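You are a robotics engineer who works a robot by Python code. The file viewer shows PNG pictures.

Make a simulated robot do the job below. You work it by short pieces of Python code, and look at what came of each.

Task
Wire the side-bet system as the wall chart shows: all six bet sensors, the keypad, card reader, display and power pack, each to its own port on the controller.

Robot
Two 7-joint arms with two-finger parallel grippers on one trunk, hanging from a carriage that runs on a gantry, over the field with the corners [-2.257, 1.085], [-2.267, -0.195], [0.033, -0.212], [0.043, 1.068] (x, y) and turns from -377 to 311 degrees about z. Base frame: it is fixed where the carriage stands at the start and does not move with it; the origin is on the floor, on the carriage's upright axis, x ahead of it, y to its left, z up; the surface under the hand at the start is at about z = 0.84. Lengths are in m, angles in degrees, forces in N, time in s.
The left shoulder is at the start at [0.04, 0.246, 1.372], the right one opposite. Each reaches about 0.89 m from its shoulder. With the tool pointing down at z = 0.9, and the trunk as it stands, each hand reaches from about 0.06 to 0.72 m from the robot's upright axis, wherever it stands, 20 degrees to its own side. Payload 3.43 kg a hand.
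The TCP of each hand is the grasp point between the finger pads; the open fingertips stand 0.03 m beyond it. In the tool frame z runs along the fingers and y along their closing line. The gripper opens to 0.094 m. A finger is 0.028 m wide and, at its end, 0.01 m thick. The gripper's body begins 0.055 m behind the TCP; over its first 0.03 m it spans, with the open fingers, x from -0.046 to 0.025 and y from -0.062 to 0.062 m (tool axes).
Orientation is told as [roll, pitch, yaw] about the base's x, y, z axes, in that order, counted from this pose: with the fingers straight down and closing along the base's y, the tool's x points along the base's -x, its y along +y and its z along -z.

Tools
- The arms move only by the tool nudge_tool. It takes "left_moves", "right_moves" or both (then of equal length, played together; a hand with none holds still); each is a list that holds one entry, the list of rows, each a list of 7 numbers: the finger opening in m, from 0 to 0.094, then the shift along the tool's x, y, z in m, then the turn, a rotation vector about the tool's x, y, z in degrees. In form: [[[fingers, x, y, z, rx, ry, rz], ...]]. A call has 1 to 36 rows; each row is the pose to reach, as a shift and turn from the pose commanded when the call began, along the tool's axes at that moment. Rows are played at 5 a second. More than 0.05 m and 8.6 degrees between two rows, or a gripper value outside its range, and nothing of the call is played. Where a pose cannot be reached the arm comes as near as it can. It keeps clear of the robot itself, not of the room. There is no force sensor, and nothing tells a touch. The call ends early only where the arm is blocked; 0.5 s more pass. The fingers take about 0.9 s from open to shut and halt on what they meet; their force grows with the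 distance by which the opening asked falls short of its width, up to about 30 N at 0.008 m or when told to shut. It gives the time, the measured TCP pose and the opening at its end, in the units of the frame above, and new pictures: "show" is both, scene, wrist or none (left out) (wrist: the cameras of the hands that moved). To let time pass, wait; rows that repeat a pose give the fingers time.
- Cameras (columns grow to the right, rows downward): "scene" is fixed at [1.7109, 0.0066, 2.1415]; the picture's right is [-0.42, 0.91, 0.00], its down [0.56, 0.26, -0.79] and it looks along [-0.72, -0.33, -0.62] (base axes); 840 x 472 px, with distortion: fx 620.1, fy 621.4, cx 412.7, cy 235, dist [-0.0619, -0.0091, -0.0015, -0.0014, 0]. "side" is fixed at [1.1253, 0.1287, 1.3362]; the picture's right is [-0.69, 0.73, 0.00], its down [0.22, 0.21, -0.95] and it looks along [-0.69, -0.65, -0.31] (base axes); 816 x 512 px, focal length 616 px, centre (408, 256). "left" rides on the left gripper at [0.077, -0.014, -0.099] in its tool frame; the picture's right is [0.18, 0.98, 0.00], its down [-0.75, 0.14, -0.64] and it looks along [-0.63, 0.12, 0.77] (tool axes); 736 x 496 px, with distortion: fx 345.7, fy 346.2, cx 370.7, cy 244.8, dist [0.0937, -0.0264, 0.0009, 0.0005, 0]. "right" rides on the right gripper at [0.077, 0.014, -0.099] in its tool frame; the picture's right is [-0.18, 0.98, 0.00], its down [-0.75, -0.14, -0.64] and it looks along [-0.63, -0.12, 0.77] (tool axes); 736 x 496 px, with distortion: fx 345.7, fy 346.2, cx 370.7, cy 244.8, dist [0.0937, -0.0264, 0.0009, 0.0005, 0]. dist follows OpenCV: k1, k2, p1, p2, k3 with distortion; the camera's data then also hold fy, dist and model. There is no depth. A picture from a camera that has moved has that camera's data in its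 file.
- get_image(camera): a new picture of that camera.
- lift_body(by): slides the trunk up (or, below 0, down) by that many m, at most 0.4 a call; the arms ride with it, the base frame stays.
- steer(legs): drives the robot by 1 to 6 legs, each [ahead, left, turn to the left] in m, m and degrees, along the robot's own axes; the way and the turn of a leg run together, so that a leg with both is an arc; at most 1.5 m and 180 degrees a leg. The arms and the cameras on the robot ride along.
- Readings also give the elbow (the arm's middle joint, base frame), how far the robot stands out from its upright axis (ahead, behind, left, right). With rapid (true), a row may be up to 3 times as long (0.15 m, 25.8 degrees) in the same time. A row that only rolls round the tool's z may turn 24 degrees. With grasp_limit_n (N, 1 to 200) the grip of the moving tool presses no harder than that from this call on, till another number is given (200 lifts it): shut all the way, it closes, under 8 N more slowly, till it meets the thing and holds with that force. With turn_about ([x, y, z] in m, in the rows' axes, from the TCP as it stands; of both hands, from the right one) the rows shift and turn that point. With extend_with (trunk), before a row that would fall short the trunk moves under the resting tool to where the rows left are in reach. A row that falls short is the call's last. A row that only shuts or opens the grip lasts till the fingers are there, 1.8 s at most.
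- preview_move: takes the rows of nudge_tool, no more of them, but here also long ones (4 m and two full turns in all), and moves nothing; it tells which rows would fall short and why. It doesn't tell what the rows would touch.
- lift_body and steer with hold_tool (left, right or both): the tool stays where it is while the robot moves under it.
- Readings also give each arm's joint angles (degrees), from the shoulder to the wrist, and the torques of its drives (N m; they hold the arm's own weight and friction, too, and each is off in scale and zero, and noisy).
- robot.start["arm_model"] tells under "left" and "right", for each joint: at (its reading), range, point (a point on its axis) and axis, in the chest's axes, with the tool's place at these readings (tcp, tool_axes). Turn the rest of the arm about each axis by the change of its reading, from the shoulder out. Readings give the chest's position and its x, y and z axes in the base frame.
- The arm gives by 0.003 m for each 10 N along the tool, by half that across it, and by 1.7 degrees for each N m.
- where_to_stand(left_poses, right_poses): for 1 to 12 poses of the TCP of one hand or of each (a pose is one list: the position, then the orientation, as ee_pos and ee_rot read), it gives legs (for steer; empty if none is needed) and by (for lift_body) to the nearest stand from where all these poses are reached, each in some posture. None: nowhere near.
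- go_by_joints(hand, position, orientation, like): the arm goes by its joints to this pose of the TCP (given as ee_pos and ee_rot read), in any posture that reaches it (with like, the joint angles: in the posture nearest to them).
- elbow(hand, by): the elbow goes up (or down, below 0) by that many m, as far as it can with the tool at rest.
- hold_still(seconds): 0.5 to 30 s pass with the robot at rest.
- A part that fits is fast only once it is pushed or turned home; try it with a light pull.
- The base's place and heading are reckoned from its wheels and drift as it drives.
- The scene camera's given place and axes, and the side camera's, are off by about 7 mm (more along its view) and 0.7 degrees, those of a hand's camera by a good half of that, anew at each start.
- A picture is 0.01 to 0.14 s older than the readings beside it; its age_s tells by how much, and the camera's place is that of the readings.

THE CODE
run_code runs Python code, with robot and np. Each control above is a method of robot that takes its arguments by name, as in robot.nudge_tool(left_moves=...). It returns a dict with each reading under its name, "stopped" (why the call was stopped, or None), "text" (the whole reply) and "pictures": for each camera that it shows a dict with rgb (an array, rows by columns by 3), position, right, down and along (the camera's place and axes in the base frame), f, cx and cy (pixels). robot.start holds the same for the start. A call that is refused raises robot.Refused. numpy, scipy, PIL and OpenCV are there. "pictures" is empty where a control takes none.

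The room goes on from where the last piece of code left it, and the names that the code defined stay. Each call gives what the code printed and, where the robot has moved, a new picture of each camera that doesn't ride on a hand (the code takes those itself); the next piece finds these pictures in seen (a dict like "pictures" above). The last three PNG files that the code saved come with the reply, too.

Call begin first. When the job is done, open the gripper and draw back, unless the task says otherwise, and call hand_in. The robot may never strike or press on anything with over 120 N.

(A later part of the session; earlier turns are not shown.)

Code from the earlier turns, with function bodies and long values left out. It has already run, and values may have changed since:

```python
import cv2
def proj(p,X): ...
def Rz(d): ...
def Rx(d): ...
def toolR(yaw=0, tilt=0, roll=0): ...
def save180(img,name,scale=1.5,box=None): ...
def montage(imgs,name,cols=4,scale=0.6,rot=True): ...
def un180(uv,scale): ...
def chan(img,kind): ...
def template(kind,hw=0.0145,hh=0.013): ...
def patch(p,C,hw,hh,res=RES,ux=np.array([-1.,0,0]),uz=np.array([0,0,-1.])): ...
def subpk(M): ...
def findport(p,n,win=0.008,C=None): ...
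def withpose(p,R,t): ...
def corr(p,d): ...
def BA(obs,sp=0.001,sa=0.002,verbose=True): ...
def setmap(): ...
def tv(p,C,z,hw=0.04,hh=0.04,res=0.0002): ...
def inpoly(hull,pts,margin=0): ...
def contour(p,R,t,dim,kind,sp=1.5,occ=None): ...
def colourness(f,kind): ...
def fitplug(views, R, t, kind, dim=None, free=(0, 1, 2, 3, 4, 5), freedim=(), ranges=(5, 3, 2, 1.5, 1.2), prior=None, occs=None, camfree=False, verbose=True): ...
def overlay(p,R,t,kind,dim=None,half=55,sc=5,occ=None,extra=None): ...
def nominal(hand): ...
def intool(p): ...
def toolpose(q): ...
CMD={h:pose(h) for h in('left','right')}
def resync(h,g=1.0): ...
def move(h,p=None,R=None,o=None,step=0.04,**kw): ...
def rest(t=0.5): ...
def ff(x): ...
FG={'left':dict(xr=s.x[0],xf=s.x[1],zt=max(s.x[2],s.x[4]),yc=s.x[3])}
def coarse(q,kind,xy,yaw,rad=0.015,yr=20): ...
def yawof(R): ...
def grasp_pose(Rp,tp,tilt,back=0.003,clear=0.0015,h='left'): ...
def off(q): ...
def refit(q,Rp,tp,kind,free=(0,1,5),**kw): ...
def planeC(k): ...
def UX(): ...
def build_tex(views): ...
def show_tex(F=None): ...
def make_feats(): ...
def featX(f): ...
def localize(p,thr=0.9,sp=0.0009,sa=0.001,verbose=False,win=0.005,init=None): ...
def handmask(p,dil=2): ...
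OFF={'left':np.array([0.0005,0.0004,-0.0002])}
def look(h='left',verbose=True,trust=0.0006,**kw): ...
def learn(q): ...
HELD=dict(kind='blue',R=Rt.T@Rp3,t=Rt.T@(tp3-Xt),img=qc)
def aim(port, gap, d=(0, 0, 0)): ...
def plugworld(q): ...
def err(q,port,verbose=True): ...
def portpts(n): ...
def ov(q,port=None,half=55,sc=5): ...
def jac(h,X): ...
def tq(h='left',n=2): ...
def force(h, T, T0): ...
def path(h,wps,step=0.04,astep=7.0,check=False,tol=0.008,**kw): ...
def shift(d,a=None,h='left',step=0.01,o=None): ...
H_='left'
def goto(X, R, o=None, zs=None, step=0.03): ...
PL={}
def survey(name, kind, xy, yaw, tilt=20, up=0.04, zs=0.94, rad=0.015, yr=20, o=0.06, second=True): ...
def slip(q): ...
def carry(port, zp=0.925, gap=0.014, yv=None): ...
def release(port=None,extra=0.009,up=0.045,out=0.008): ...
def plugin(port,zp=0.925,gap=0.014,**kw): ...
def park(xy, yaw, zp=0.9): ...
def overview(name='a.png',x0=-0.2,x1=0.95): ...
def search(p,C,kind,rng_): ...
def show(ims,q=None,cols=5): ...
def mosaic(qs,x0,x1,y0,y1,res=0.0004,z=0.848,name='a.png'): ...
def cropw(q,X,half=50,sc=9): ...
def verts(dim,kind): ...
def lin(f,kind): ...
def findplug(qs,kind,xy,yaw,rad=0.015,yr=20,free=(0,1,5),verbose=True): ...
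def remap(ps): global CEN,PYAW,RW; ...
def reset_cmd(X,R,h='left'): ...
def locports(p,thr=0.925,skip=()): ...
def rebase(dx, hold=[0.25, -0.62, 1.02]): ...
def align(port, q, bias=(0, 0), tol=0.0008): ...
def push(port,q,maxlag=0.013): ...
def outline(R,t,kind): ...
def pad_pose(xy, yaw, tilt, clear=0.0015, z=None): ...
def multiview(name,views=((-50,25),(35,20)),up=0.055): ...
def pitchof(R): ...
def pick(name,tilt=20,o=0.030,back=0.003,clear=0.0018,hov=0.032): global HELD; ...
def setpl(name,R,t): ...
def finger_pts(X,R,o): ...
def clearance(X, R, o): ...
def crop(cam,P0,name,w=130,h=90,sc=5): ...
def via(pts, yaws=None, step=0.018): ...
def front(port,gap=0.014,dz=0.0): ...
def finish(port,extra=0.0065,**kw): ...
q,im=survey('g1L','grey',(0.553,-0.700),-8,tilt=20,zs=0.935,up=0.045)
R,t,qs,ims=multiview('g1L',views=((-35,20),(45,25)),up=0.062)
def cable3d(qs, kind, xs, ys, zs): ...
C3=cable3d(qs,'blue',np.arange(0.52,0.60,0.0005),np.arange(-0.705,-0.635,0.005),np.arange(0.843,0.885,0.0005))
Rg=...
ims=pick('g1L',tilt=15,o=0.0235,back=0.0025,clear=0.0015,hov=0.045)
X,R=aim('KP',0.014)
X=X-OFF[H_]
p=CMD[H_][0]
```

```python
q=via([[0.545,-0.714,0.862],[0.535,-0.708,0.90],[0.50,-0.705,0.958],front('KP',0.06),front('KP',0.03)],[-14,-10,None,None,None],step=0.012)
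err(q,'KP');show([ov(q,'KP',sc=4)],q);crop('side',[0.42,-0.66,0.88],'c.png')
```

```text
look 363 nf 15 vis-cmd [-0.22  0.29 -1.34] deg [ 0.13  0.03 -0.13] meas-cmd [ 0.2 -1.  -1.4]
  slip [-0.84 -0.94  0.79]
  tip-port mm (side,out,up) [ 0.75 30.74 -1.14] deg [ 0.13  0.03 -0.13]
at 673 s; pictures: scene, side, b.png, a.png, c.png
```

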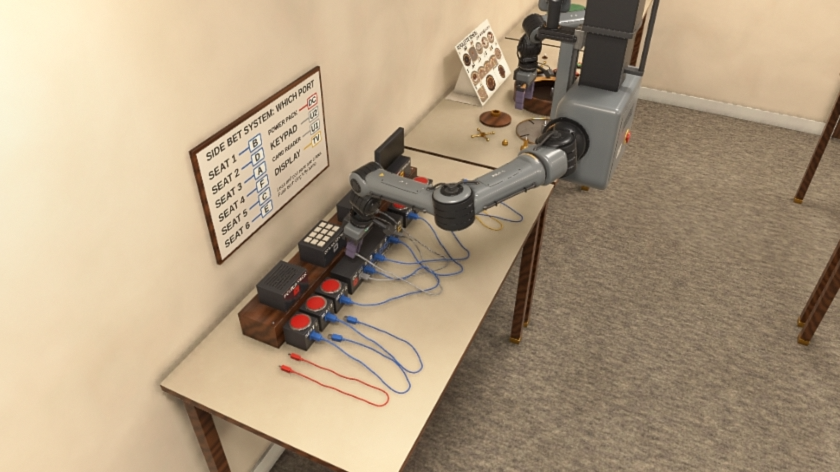

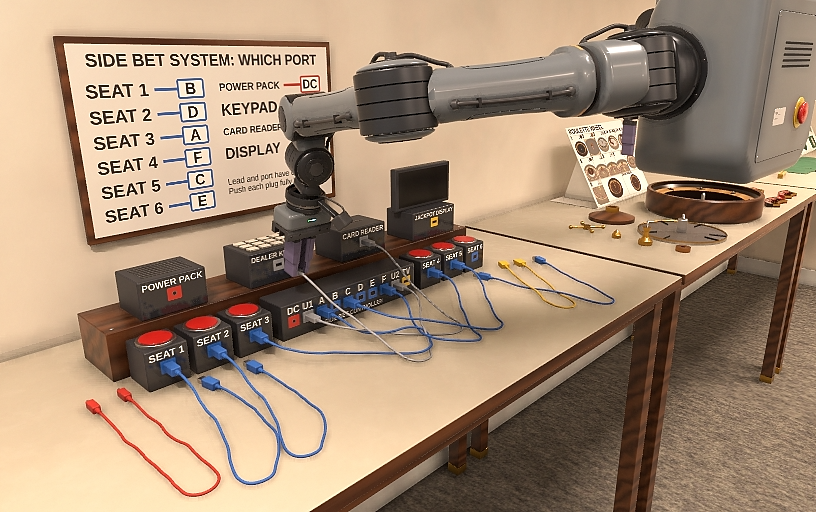

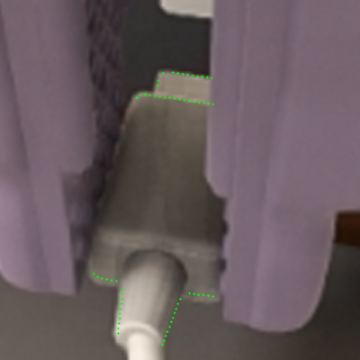

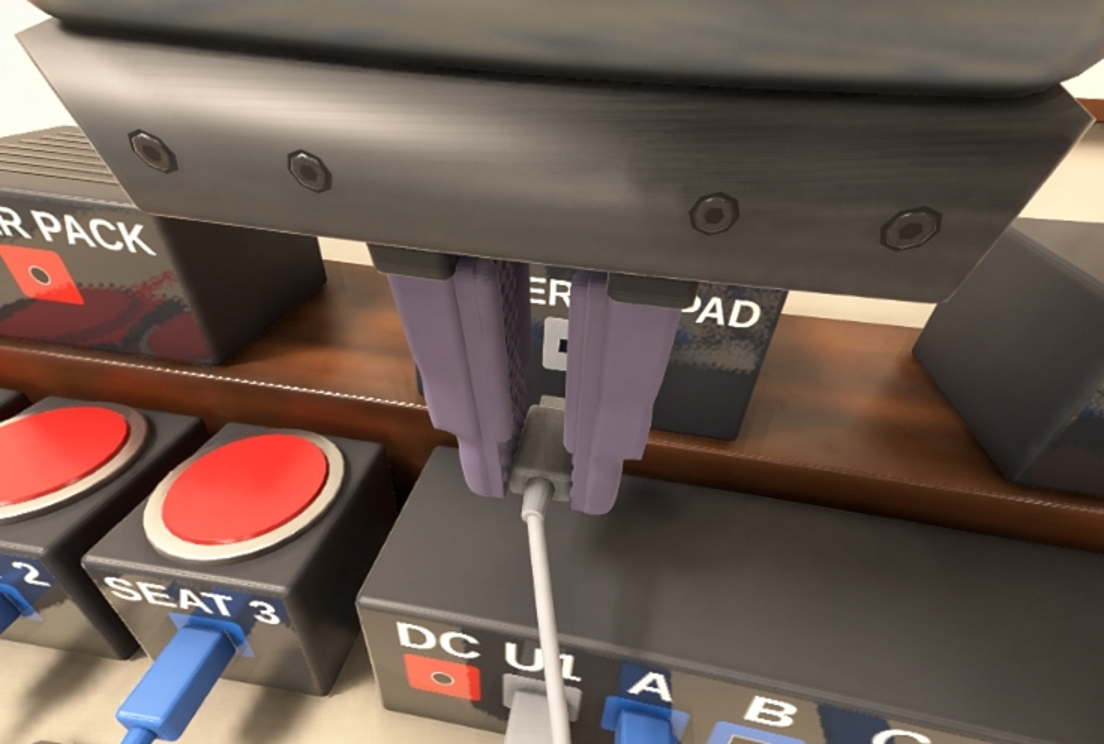

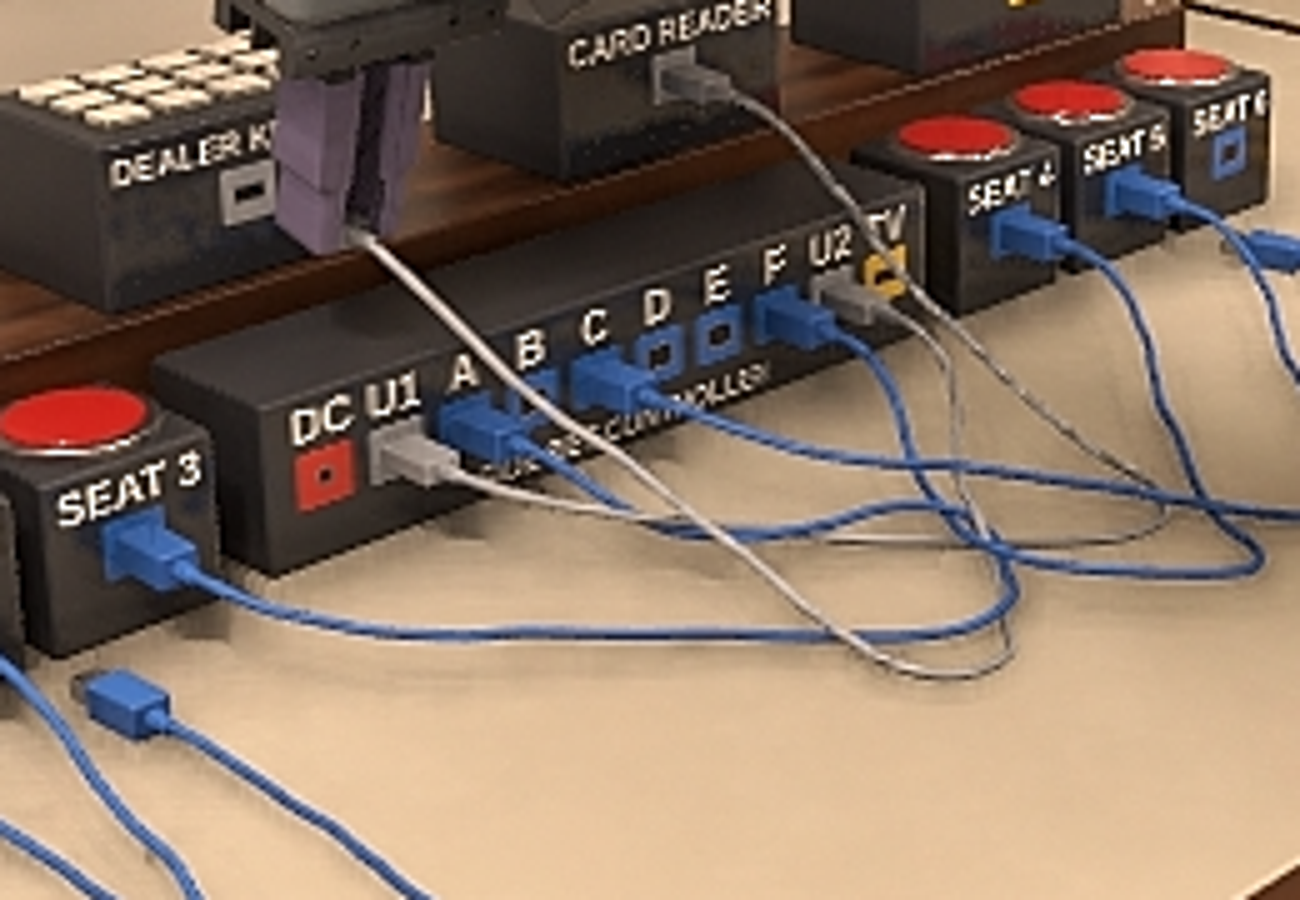

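```python
home,q,ims=finish('KP',extra=0.012,up=0.03,out=0.02);show(ims,q)
```

```text
look 364 nf 7 vis-cmd [-0.44 -0.27  0.25] deg [ 0.07  0.03 -0.13] meas-cmd [ 0.4 -0.9  0.8]
  tip-port mm (side,out,up) [-0.3  12.47  1.54] deg [ 0.07  0.03 -0.13]
look 365 nf 5 vis-cmd [-0.64 -0.25 -1.03] deg [ 0.13  0.04 -0.12] meas-cmd [ 0.7 -1.2 -1.2]
  tip-port mm (side,out,up) [-0.28  7.09 -1.35] deg [ 0.13  0.04 -0.12]
look 366 nf 4 vis-cmd [-1.15 -0.34 -0.69] deg [-0.    0.02 -0.18] meas-cmd [-1.1 -1.1 -0.7]
  tip-port mm (side,out,up) [-0.72  3.41 -0.3 ] deg [-0.    0.02 -0.18]
  push nf 4 tip [-0.87 -1.91 -0.49] deg [ 0.1  0.  -0.1] lag 1.0 F [ 0.2 -1.1 -0.5] slip [-0.57 -0.94  0.81]
  push nf 3 tip [-0.38 -3.84 -0.45] deg [ 0.2 -0.  -0.2] lag 3.1 F [ 0.7 -4.3 -2.9] slip [-0.62 -0.9   0.82]
  push nf 2 tip [-0.13 -5.48 -0.51] deg [ 0.6  0.  -0.2] lag 5.2 F [ 1.7 -7.7 -3.3] slip [-0.39 -0.87  0.79]
  push nf 0 tip [  1.33 -10.47  -0.72] deg [ 0.7 -0.1 -0.1] lag 4.2 F [ 0.5 -7.6 -3.8] slip [-0.64 -0.82  0.84]
  push nf 0 tip [  0.36 -10.46   0.19] deg [ 1.  -0.1 -0.1] lag 8.1 F [  1.4 -12.6  -5.4] slip [-0.58 -0.8   0.84]
look 372 nf 0 vis-cmd [-0.27 -0.53  0.29] deg [ 0.12 -0.15 -0.03] meas-cmd [-0.2 -0.5 -0.2]
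  tip-port mm (side,out,up) [  0.33 -10.34   0.61] deg [ 0.12 -0.15 -0.03]
  HOME KP
at 686 s; pictures: scene, side, b.png, a.png
```

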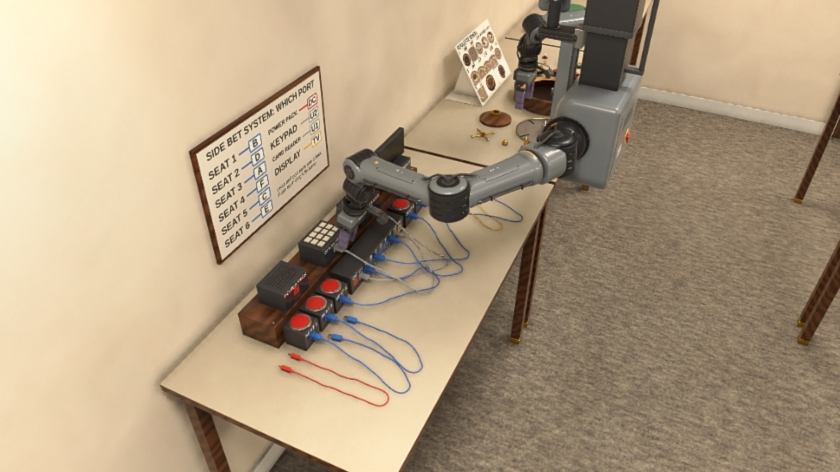

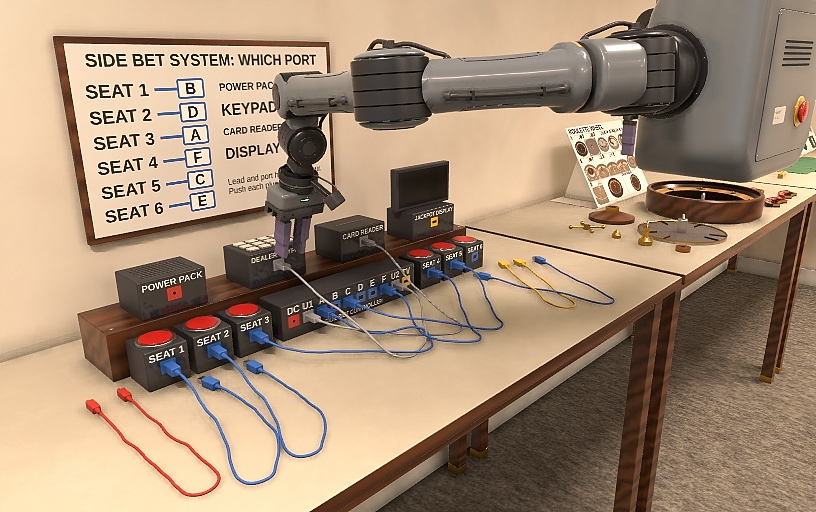

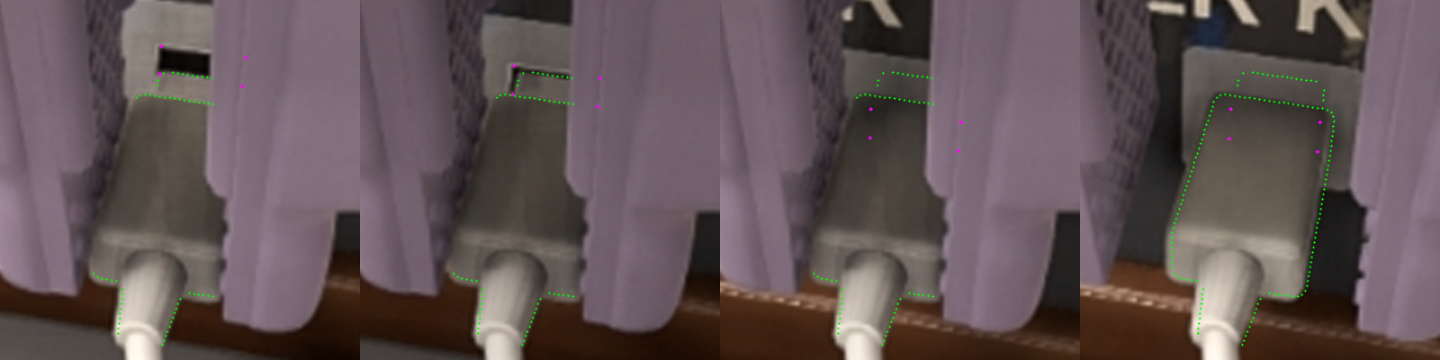

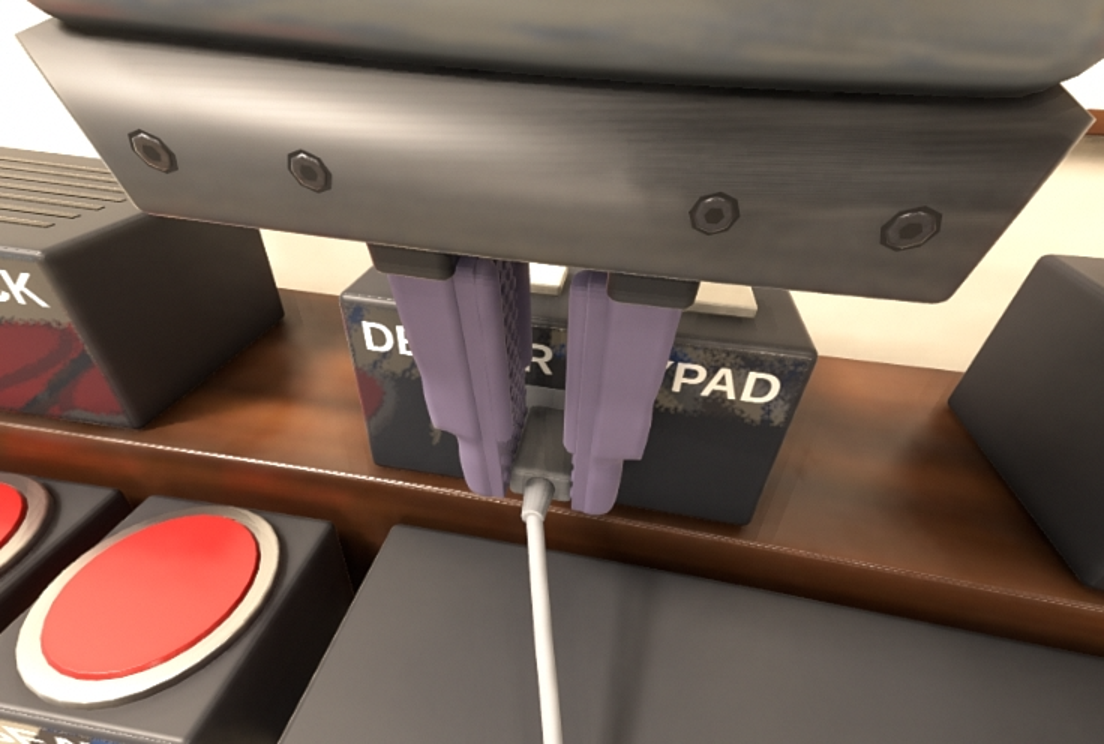

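```python
qs=[]
for x,y,yw in((0.54,-0.66,-25),(0.40,-0.62,25),(0.46,-0.55,0)):
    goto([x,y,1.02],toolR(yw,15),0.094,zs=1.02);qs.append(look())
montage([cv2.rotate(q['rgb'],cv2.ROTATE_180) for q in qs],'c.png',2,1.0)
goto([0.63,-0.65,0.99],toolR(0,20),0.05)
q,im=survey('b2R','blue',(0.628,-0.695),0,zs=0.95,o=0.05)
X,Rg=grasp_pose(PL['b2R']['R'],PL['b2R']['t'],20)
for dz in (0,0.016,0.032): print(dz,clearance(X+[0,0,dz],Rg,0.026))
show([im],q)
```

```text
look 374 nf 20 vis-cmd [-2.14  0.41  2.24] deg [-0.12 -0.12  0.32] meas-cmd [0.1 0.3 2.7]
look 375 nf 33 vis-cmd [1.21 0.53 0.51] deg [-0.27  0.02 -0.06] meas-cmd [ 0.5 -0.2  1. ]
look 376 nf 18 vis-cmd [-0.62  1.56 -0.79] deg [0.18 0.05 0.14] meas-cmd [ 0.6  0.3 -0.9]
look 377 nf 9 vis-cmd [-2.12  0.58 -0.03] deg [ 0.06 -0.01  0.13] meas-cmd [-2.6 -0.5 -0.1]
blue t [ 629.456  -705.4721  849.3   ] pitch,roll,yaw [0.   0.   1.99] inl 0.93 n 161 
blue t [ 629.4827 -705.6121  849.1943] pitch,roll,yaw [-0.35 -0.32  1.96] inl 0.94 n 161 
0 {'face': np.float64(43.4), 'S2': np.float64(8.1), 'S3': np.float64(9.3)}
0.016 {'face': np.float64(43.4)}
0.032 {'face': np.float64(43.4)}
at 696 s; pictures: scene, side, c.png, b.png, a.png
```

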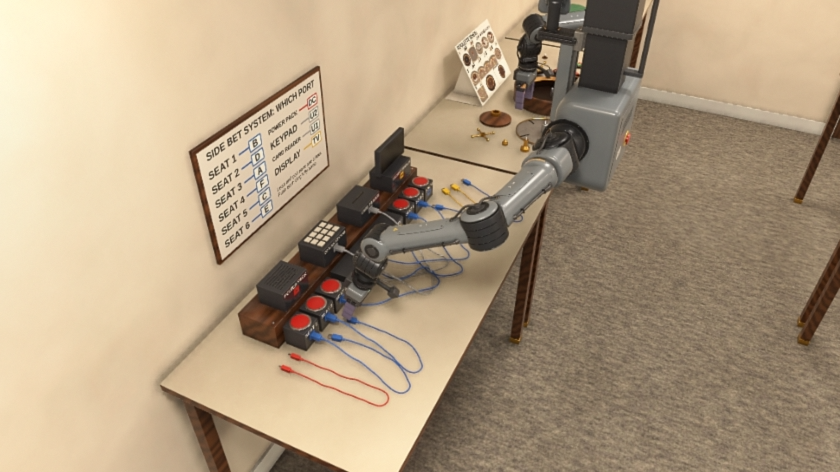

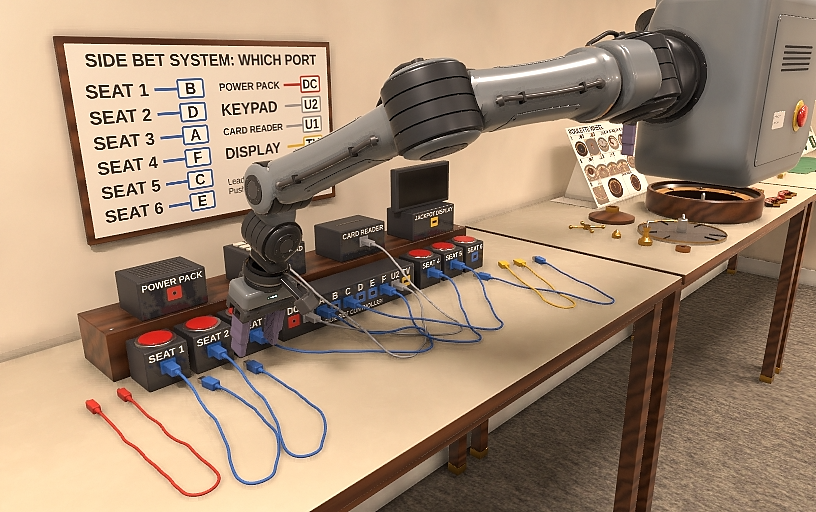

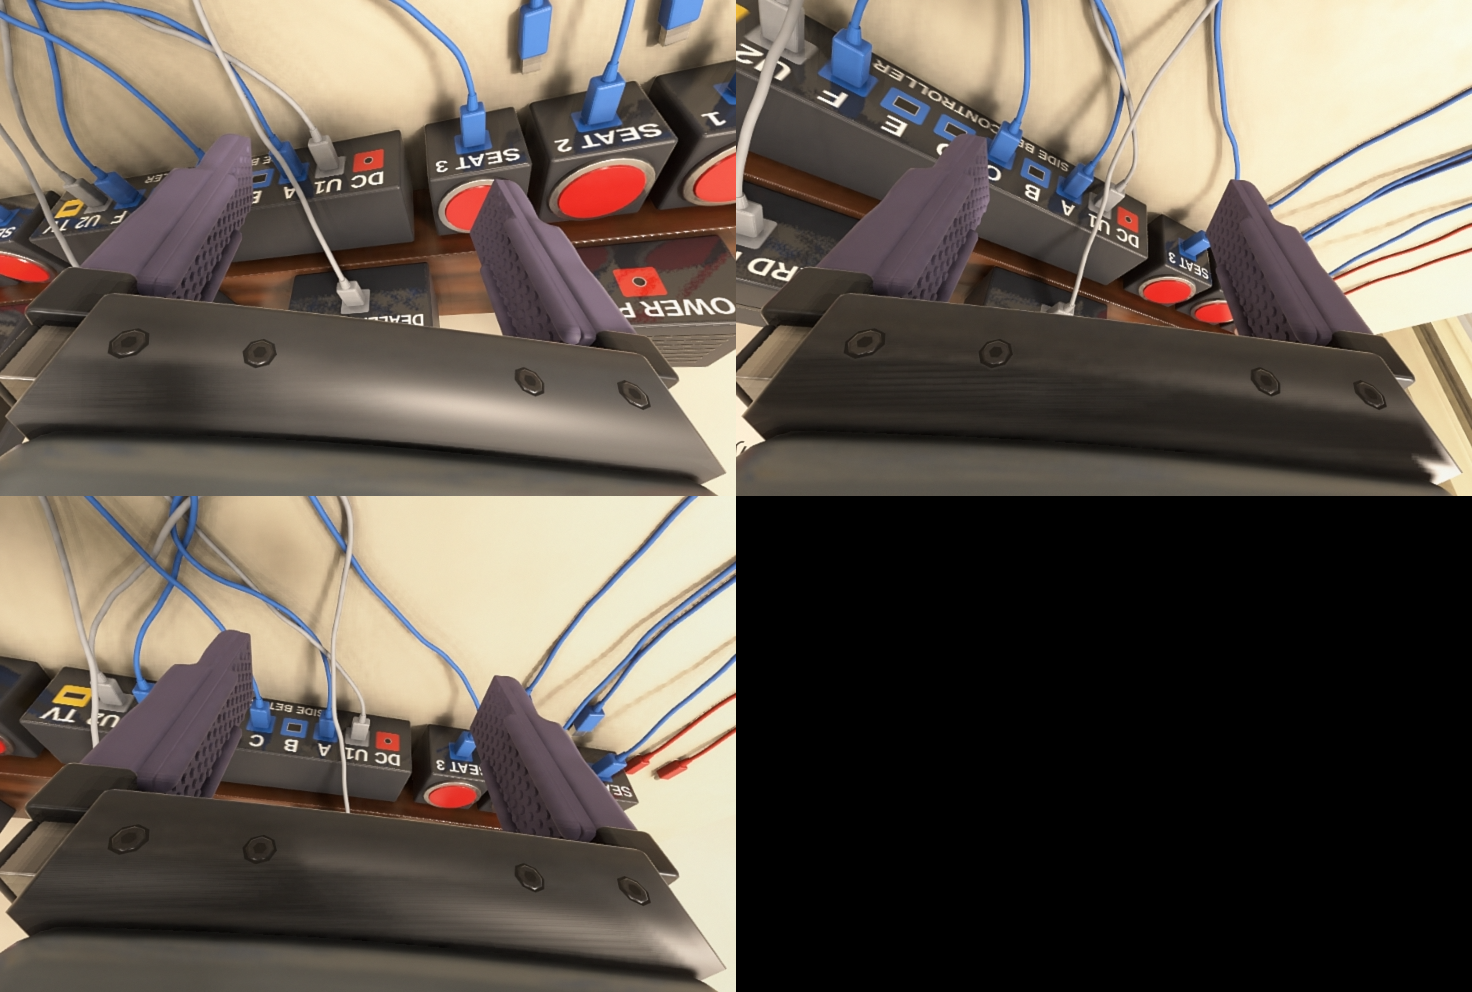

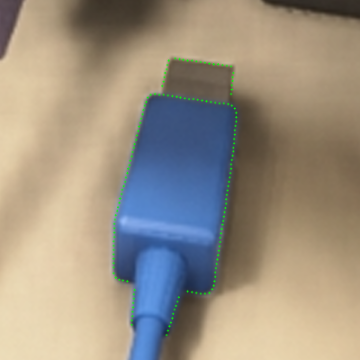

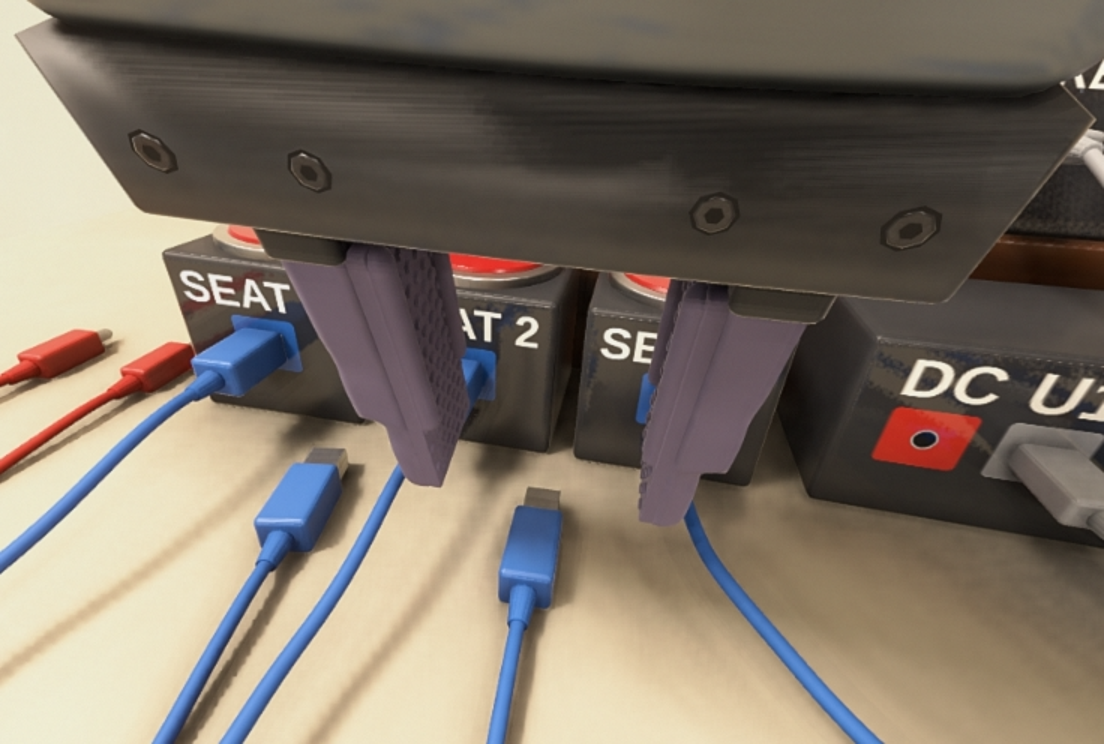

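```python
ims=pick('b2R',o=0.026)
q=via([[0.628,-0.695,0.89],[0.60,-0.655,0.94],[0.42,-0.655,0.94],[0.346,-0.69,0.925],front('D',0.016,0.028),front('D',0.016,0.004)],[2,None,None,None,None,None])
show(ims,q);crop('side',[0.52,-0.60,0.87],'c.png',w=160,h=110,sc=4)
```

```text
look 378 nf 4 vis-cmd [-0.46  0.3   0.7 ] deg [-0.03 -0.07 -0.04] meas-cmd [-0.9 -0.9  0.4]
blue t [ 629.6848 -705.3652  849.3   ] pitch,roll,yaw [0.   0.   2.19] inl 0.91 n 158 
look 379 nf 0 vis-cmd [-0.67  0.17  0.26] deg [-0.11 -0.1  -0.31] meas-cmd [-0.4 -0.2  0.4]
blue t [ 630.3015 -705.8888  849.8324] pitch,roll,yaw [0.   0.   1.93] inl 0.78 n 153 
blue t [ 629.3199 -705.9876  849.8305] pitch,roll,yaw [-0.   -0.1   1.88] inl 0.87 n 47 
  open 0.0148 held t [-14.16  -0.92  30.52] before [-14.09  -0.92  30.5 ]
look 381 nf 14 vis-cmd [0.17 0.58 0.51] deg [-0.14  0.04 -0.22] meas-cmd [-0.2  1.1  1.2]
  slip [ 0.2  -0.15  0.92]
at 707 s; pictures: scene, side, b.png, a.png, c.png
```

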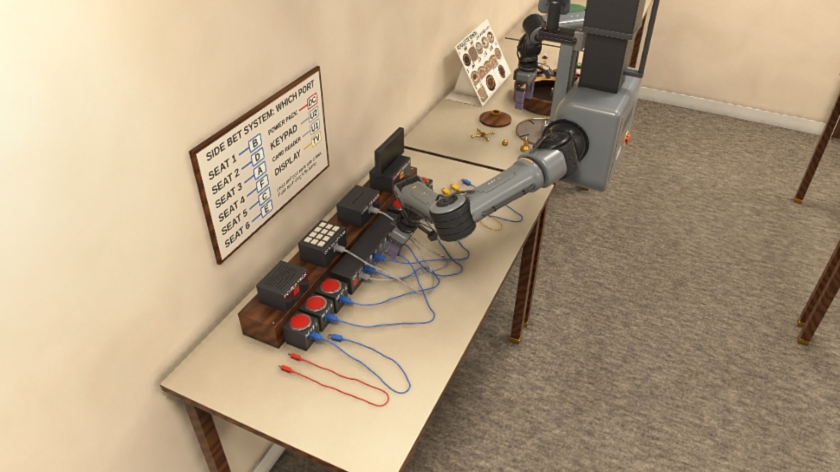

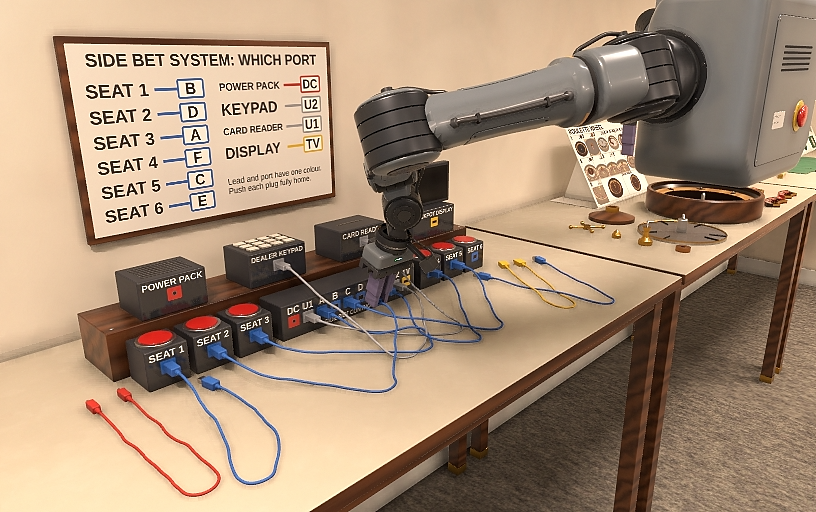

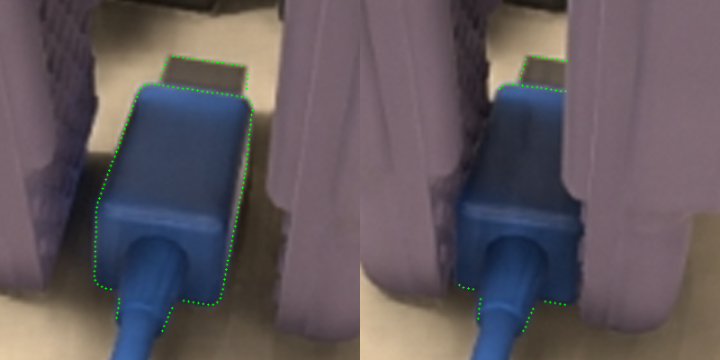

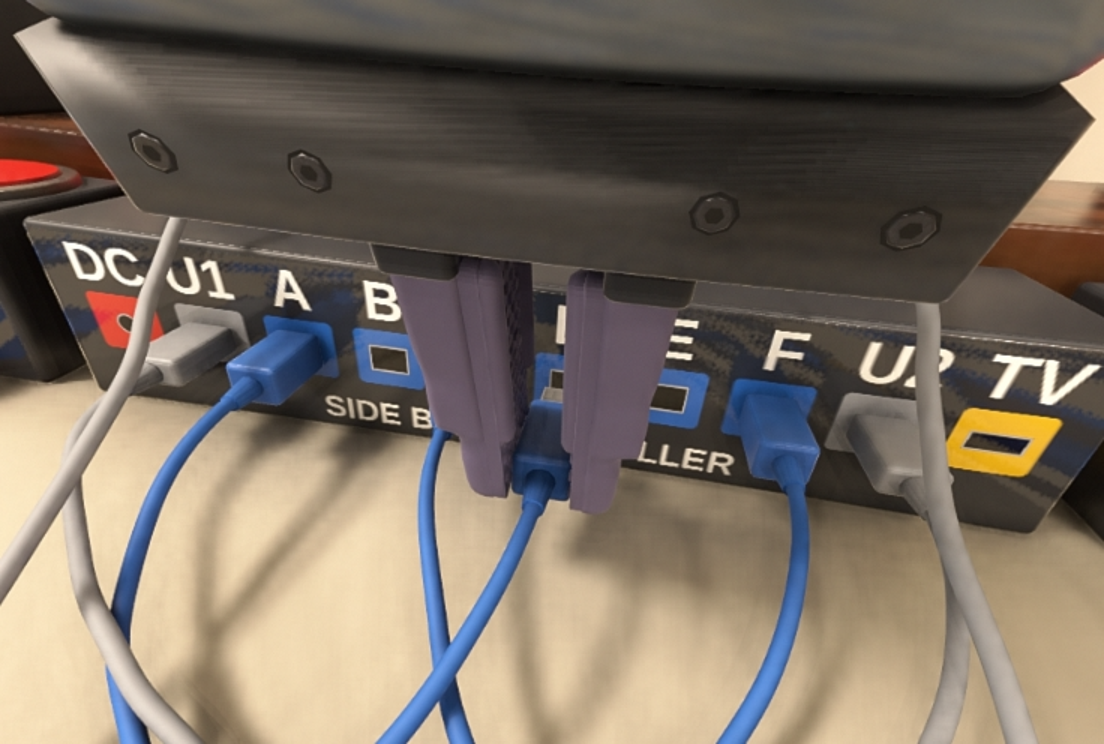

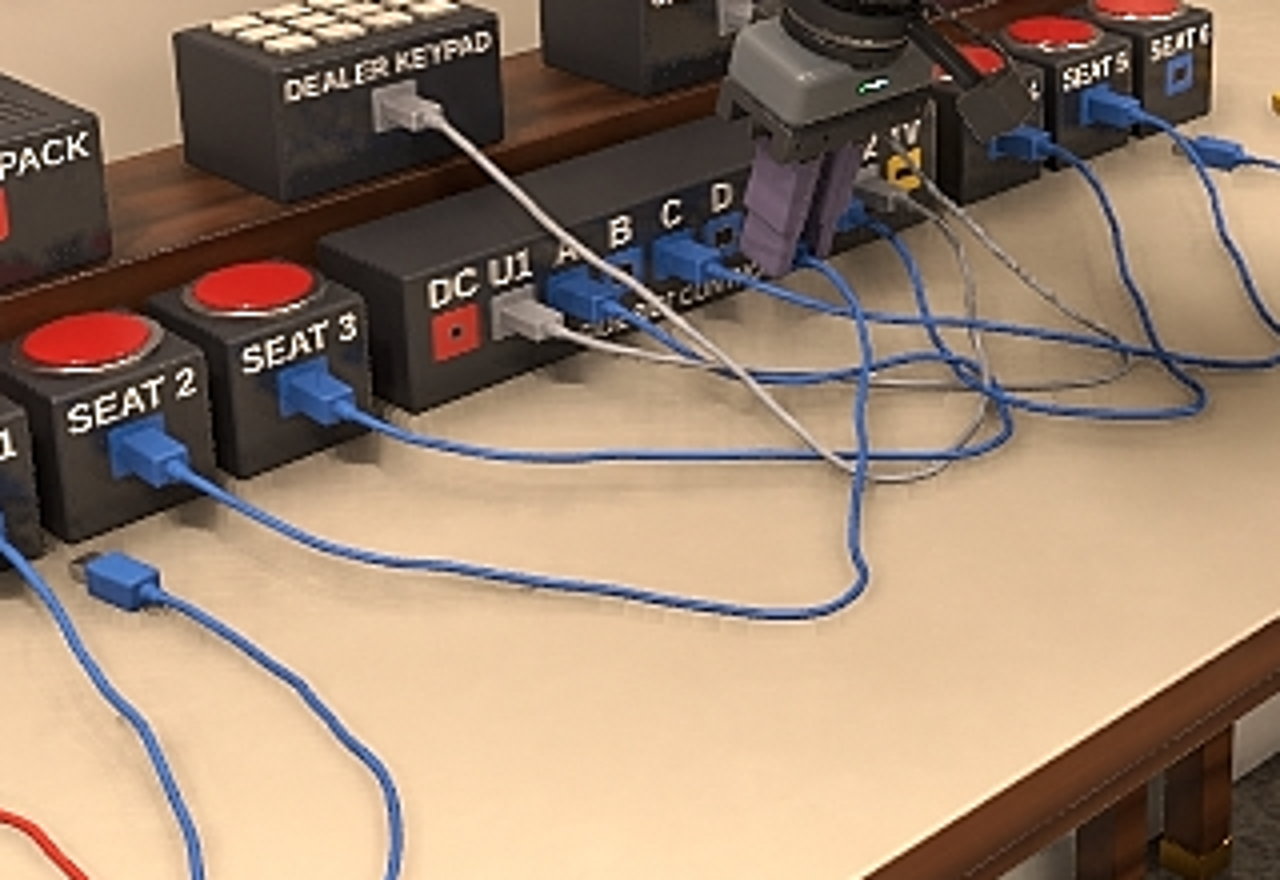

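```python
home,q,ims=finish('D');show(ims,q)
```

```text
look 382 nf 14 vis-cmd [-0.13  0.28  0.35] deg [-0.08  0.03 -0.22] meas-cmd [ 0.9 -0.6  0.4]
  tip-port mm (side,out,up) [-0.45 12.67 -0.11] deg [-0.08  0.03 -0.22]
look 383 nf 15 vis-cmd [-0.18  0.56  0.23] deg [-0.05  0.05 -0.25] meas-cmd [ 0.8  0.1 -0.5]
  tip-port mm (side,out,up) [-0.23  7.26 -0.08] deg [-0.05  0.05 -0.25]
look 384 nf 15 vis-cmd [-0.32 -0.25  0.13] deg [-0.08  0.03 -0.22] meas-cmd [ 0.7 -0.2 -0.7]
  tip-port mm (side,out,up) [-0.31  2.81 -0.12] deg [-0.08  0.03 -0.22]
  push nf 12 tip [-0.23 -1.55 -0.39] deg [ 0.   0.1 -0.3] lag 1.4 F [ 0.7 -2.  -0.6] slip [ 0.42 -0.36  0.91]
  push nf 12 tip [ 0.06 -5.31 -0.42] deg [ 0.2  0.  -0.2] lag 1.6 F [ 0.8 -4.4 -1.6] slip [ 0.4  -0.39  0.91]
  push nf 11 tip [ 0.03 -6.41 -0.43] deg [ 0.4 -0.  -0.2] lag 4.4 F [ 0.7 -6.  -1.5] slip [ 0.43 -0.4   0.91]
  push nf 13 tip [  0.04 -10.86  -0.4 ] deg [ 0.4 -0.  -0.2] lag 4.0 F [ 1.4 -7.  -2.2] slip [ 0.41 -0.38  0.9 ]
  push nf 14 tip [  0.06 -11.49  -0.43] deg [ 0.5  0.  -0.3] lag 7.2 F [  2.6 -10.7  -2. ] slip [ 0.4  -0.35  0.91]
  push nf 14 tip [  0.06 -11.54  -0.5 ] deg [ 1.   0.1 -0.4] lag 11.0 F [  3.4 -15.6  -3.2] slip [ 0.4  -0.43  0.9 ]
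look 391 nf 14 vis-cmd [-0.1  -0.52 -0.09] deg [ 0.01 -0.08 -0.06] meas-cmd [ 0.2 -1.   0.4]
  tip-port mm (side,out,up) [  0.05 -11.52  -0.39] deg [ 0.01 -0.08 -0.06]
  HOME D
at 722 s; pictures: scene, side, b.png, a.png
```

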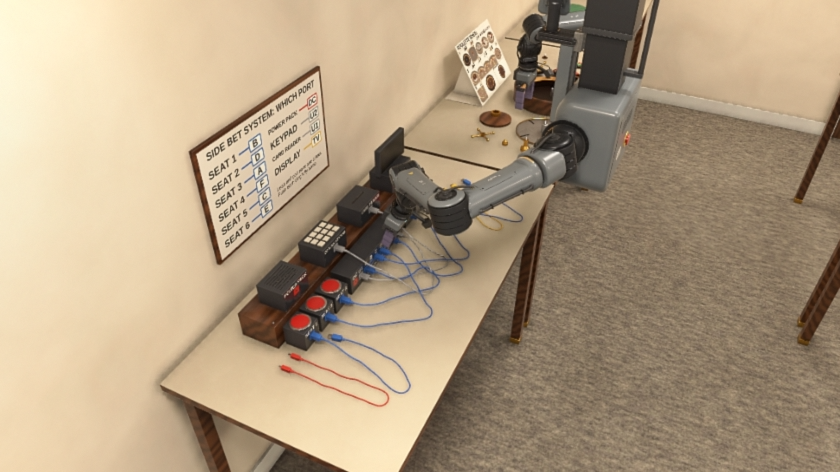

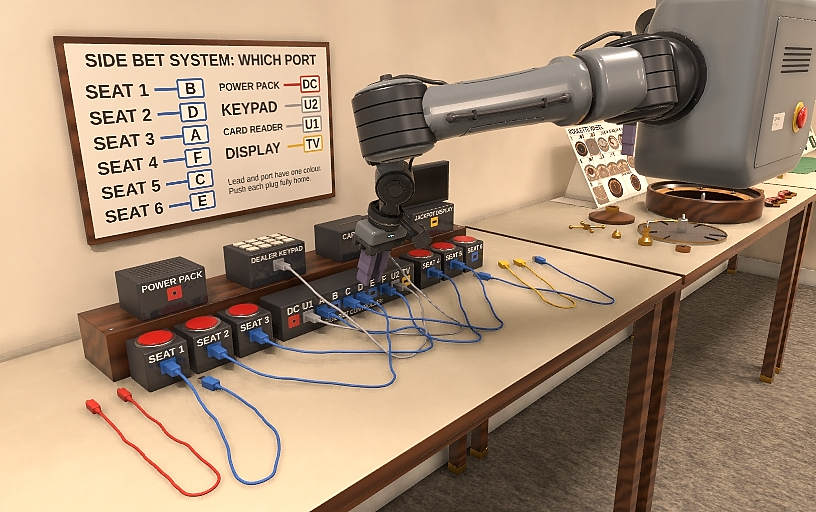

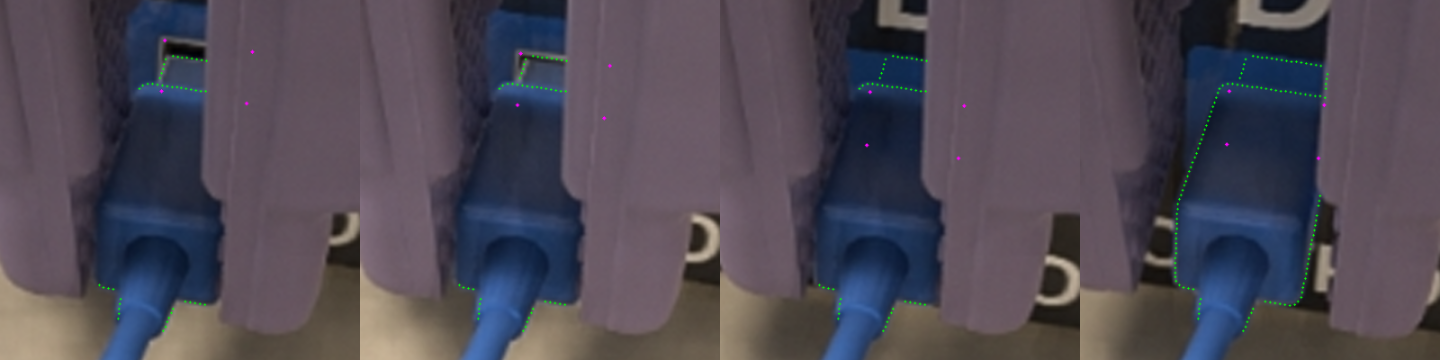

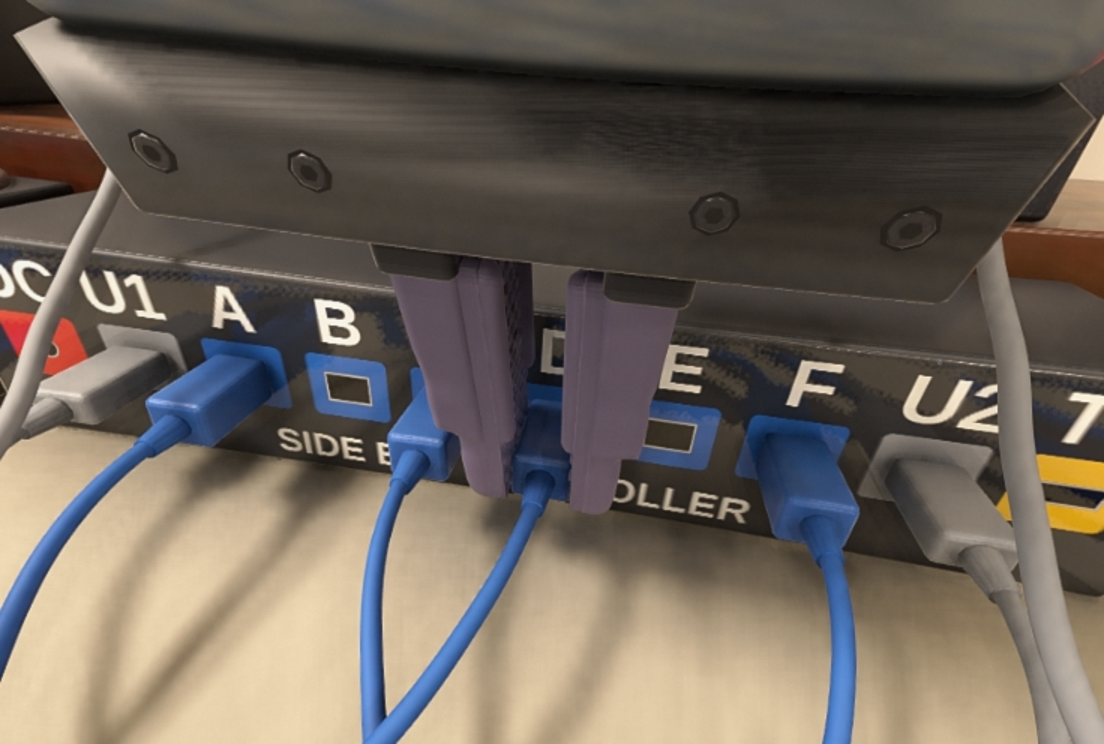

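```python
goto([0.35,-0.665,0.985],toolR(0,20),0.03)
goto([0.70,-0.66,0.985],toolR(3,20),0.05)
q,im=survey('b1R','blue',(0.708,-0.697),6,zs=0.95,o=0.05)
X,Rg=grasp_pose(PL['b1R']['R'],PL['b1R']['t'],20)
for dz in (0,0.016,0.032): print(dz,clearance(X+[0,0,dz],Rg,0.026))
show([im],q)
```

```text
look 393 nf 7 vis-cmd [-1.85 -1.21  0.8 ] deg [ 0.08 -0.02  0.09] meas-cmd [-1.  -1.7  0.2]
blue t [ 709.4876 -709.0165  849.3   ] pitch,roll,yaw [0.  0.  9.1] inl 0.94 n 161 
blue t [ 709.3857 -708.5166  849.832 ] pitch,roll,yaw [0.14 0.01 9.19] inl 0.94 n 163 
0 {'face': np.float64(37.6), 'S1': np.float64(9.9), 'S2': np.float64(7.5)}
0.016 {'face': np.float64(37.6), 'S2': np.float64(11.3)}
0.032 {'face': np.float64(37.6)}
at 728 s; pictures: scene, side, b.png, a.png
```

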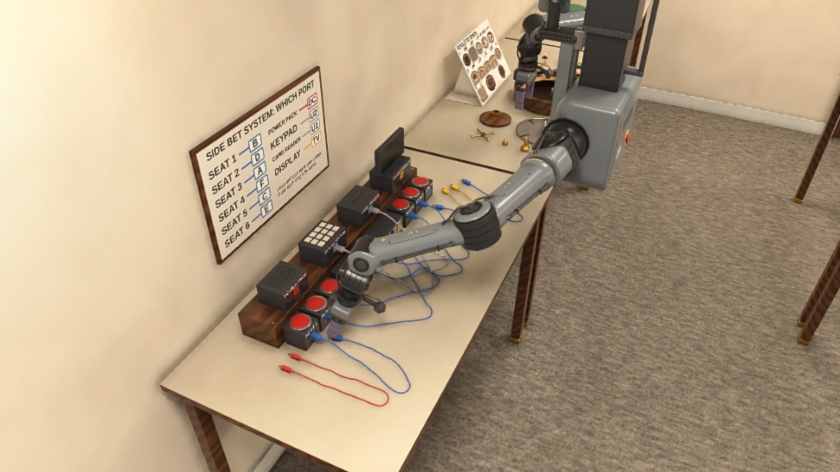

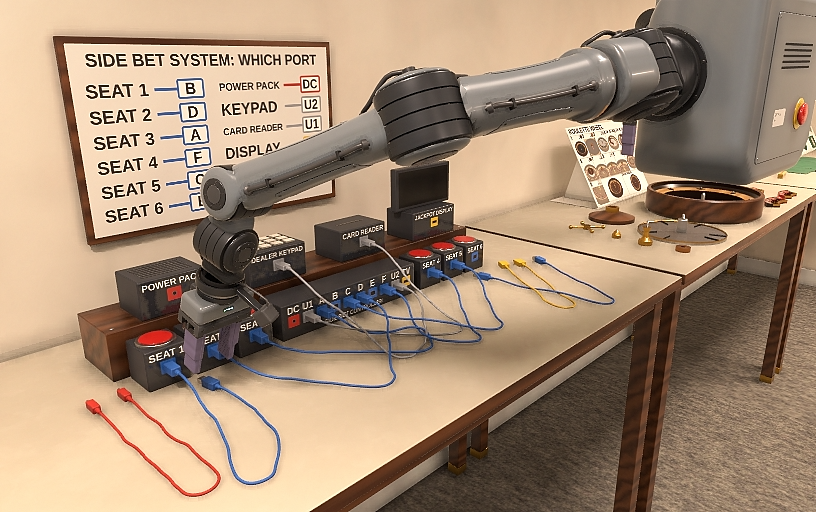

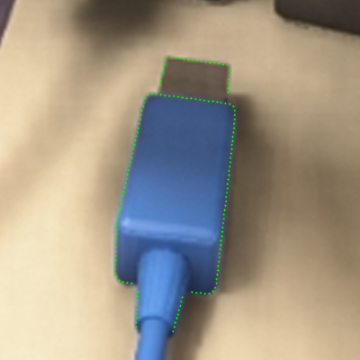

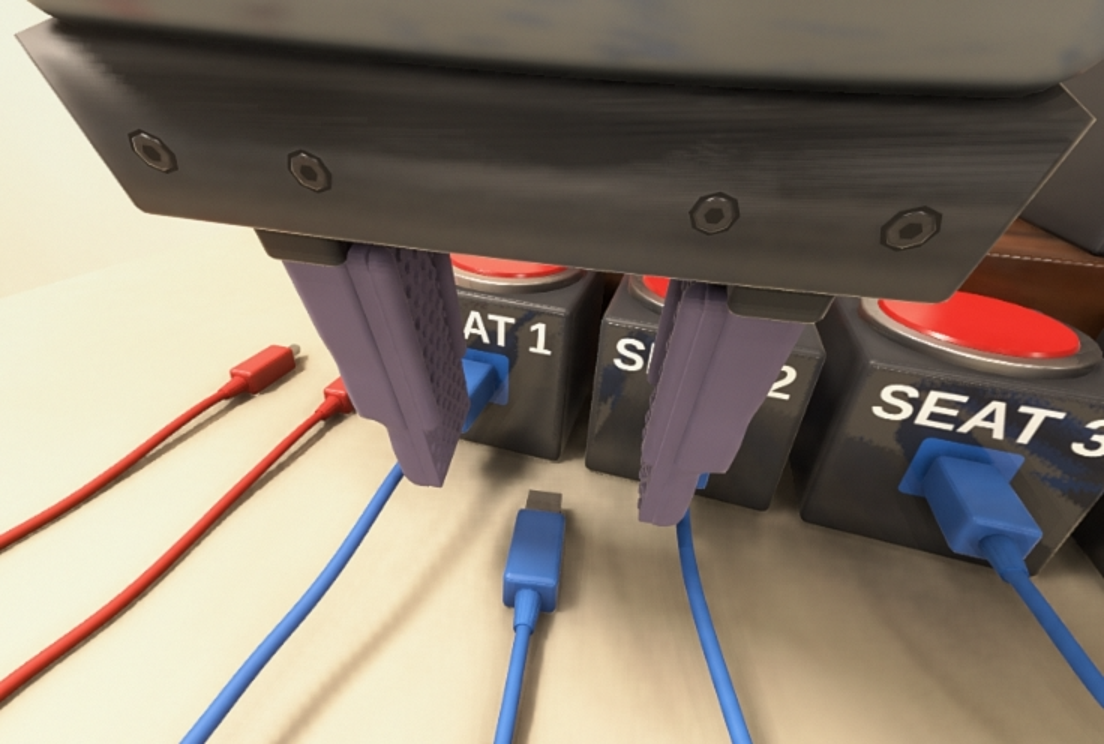

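```python
ims=pick('b1R',o=0.026)
q=via([[0.708,-0.70,0.89],[0.68,-0.655,0.94],[0.43,-0.655,0.94],[0.406,-0.68,0.935],front('B',0.016,0.035),front('B',0.016,0.006)],[9,None,None,None,None,None])
show(ims,q);crop('side',[0.52,-0.60,0.87],'c.png',w=160,h=110,sc=4)
```

```text
look 394 nf 0 vis-cmd [-1.58 -1.04  0.35] deg [-0.04  0.02  0.2 ] meas-cmd [-0.7 -0.5  0.6]
blue t [ 709.8568 -711.1018  849.3   ] pitch,roll,yaw [0.   0.   9.51] inl 0.78 n 155 
look 395 nf 0 vis-cmd [-1.42 -1.    0.43] deg [0.09 0.01 0.13] meas-cmd [ 0.6 -0.3  0.4]
blue t [ 707.6207 -710.3229  850.189 ] pitch,roll,yaw [0.   0.   8.78] inl 0.76 n 152 
blue t [ 709.9887 -710.1608  850.1894] pitch,roll,yaw [-0.   -0.01  9.64] inl 0.73 n 49 
  open 0.0146 held t [-13.18  -0.92  29.76] before [-12.96  -0.92  29.68]
look 397 nf 19 vis-cmd [-0.93  0.14 -1.3 ] deg [-0.07 -0.02  0.17] meas-cmd [-1.3 -0.3 -1.5]
  slip [ 0.34 -0.07  0.92]
at 739 s; pictures: scene, side, b.png, a.png, c.png
```

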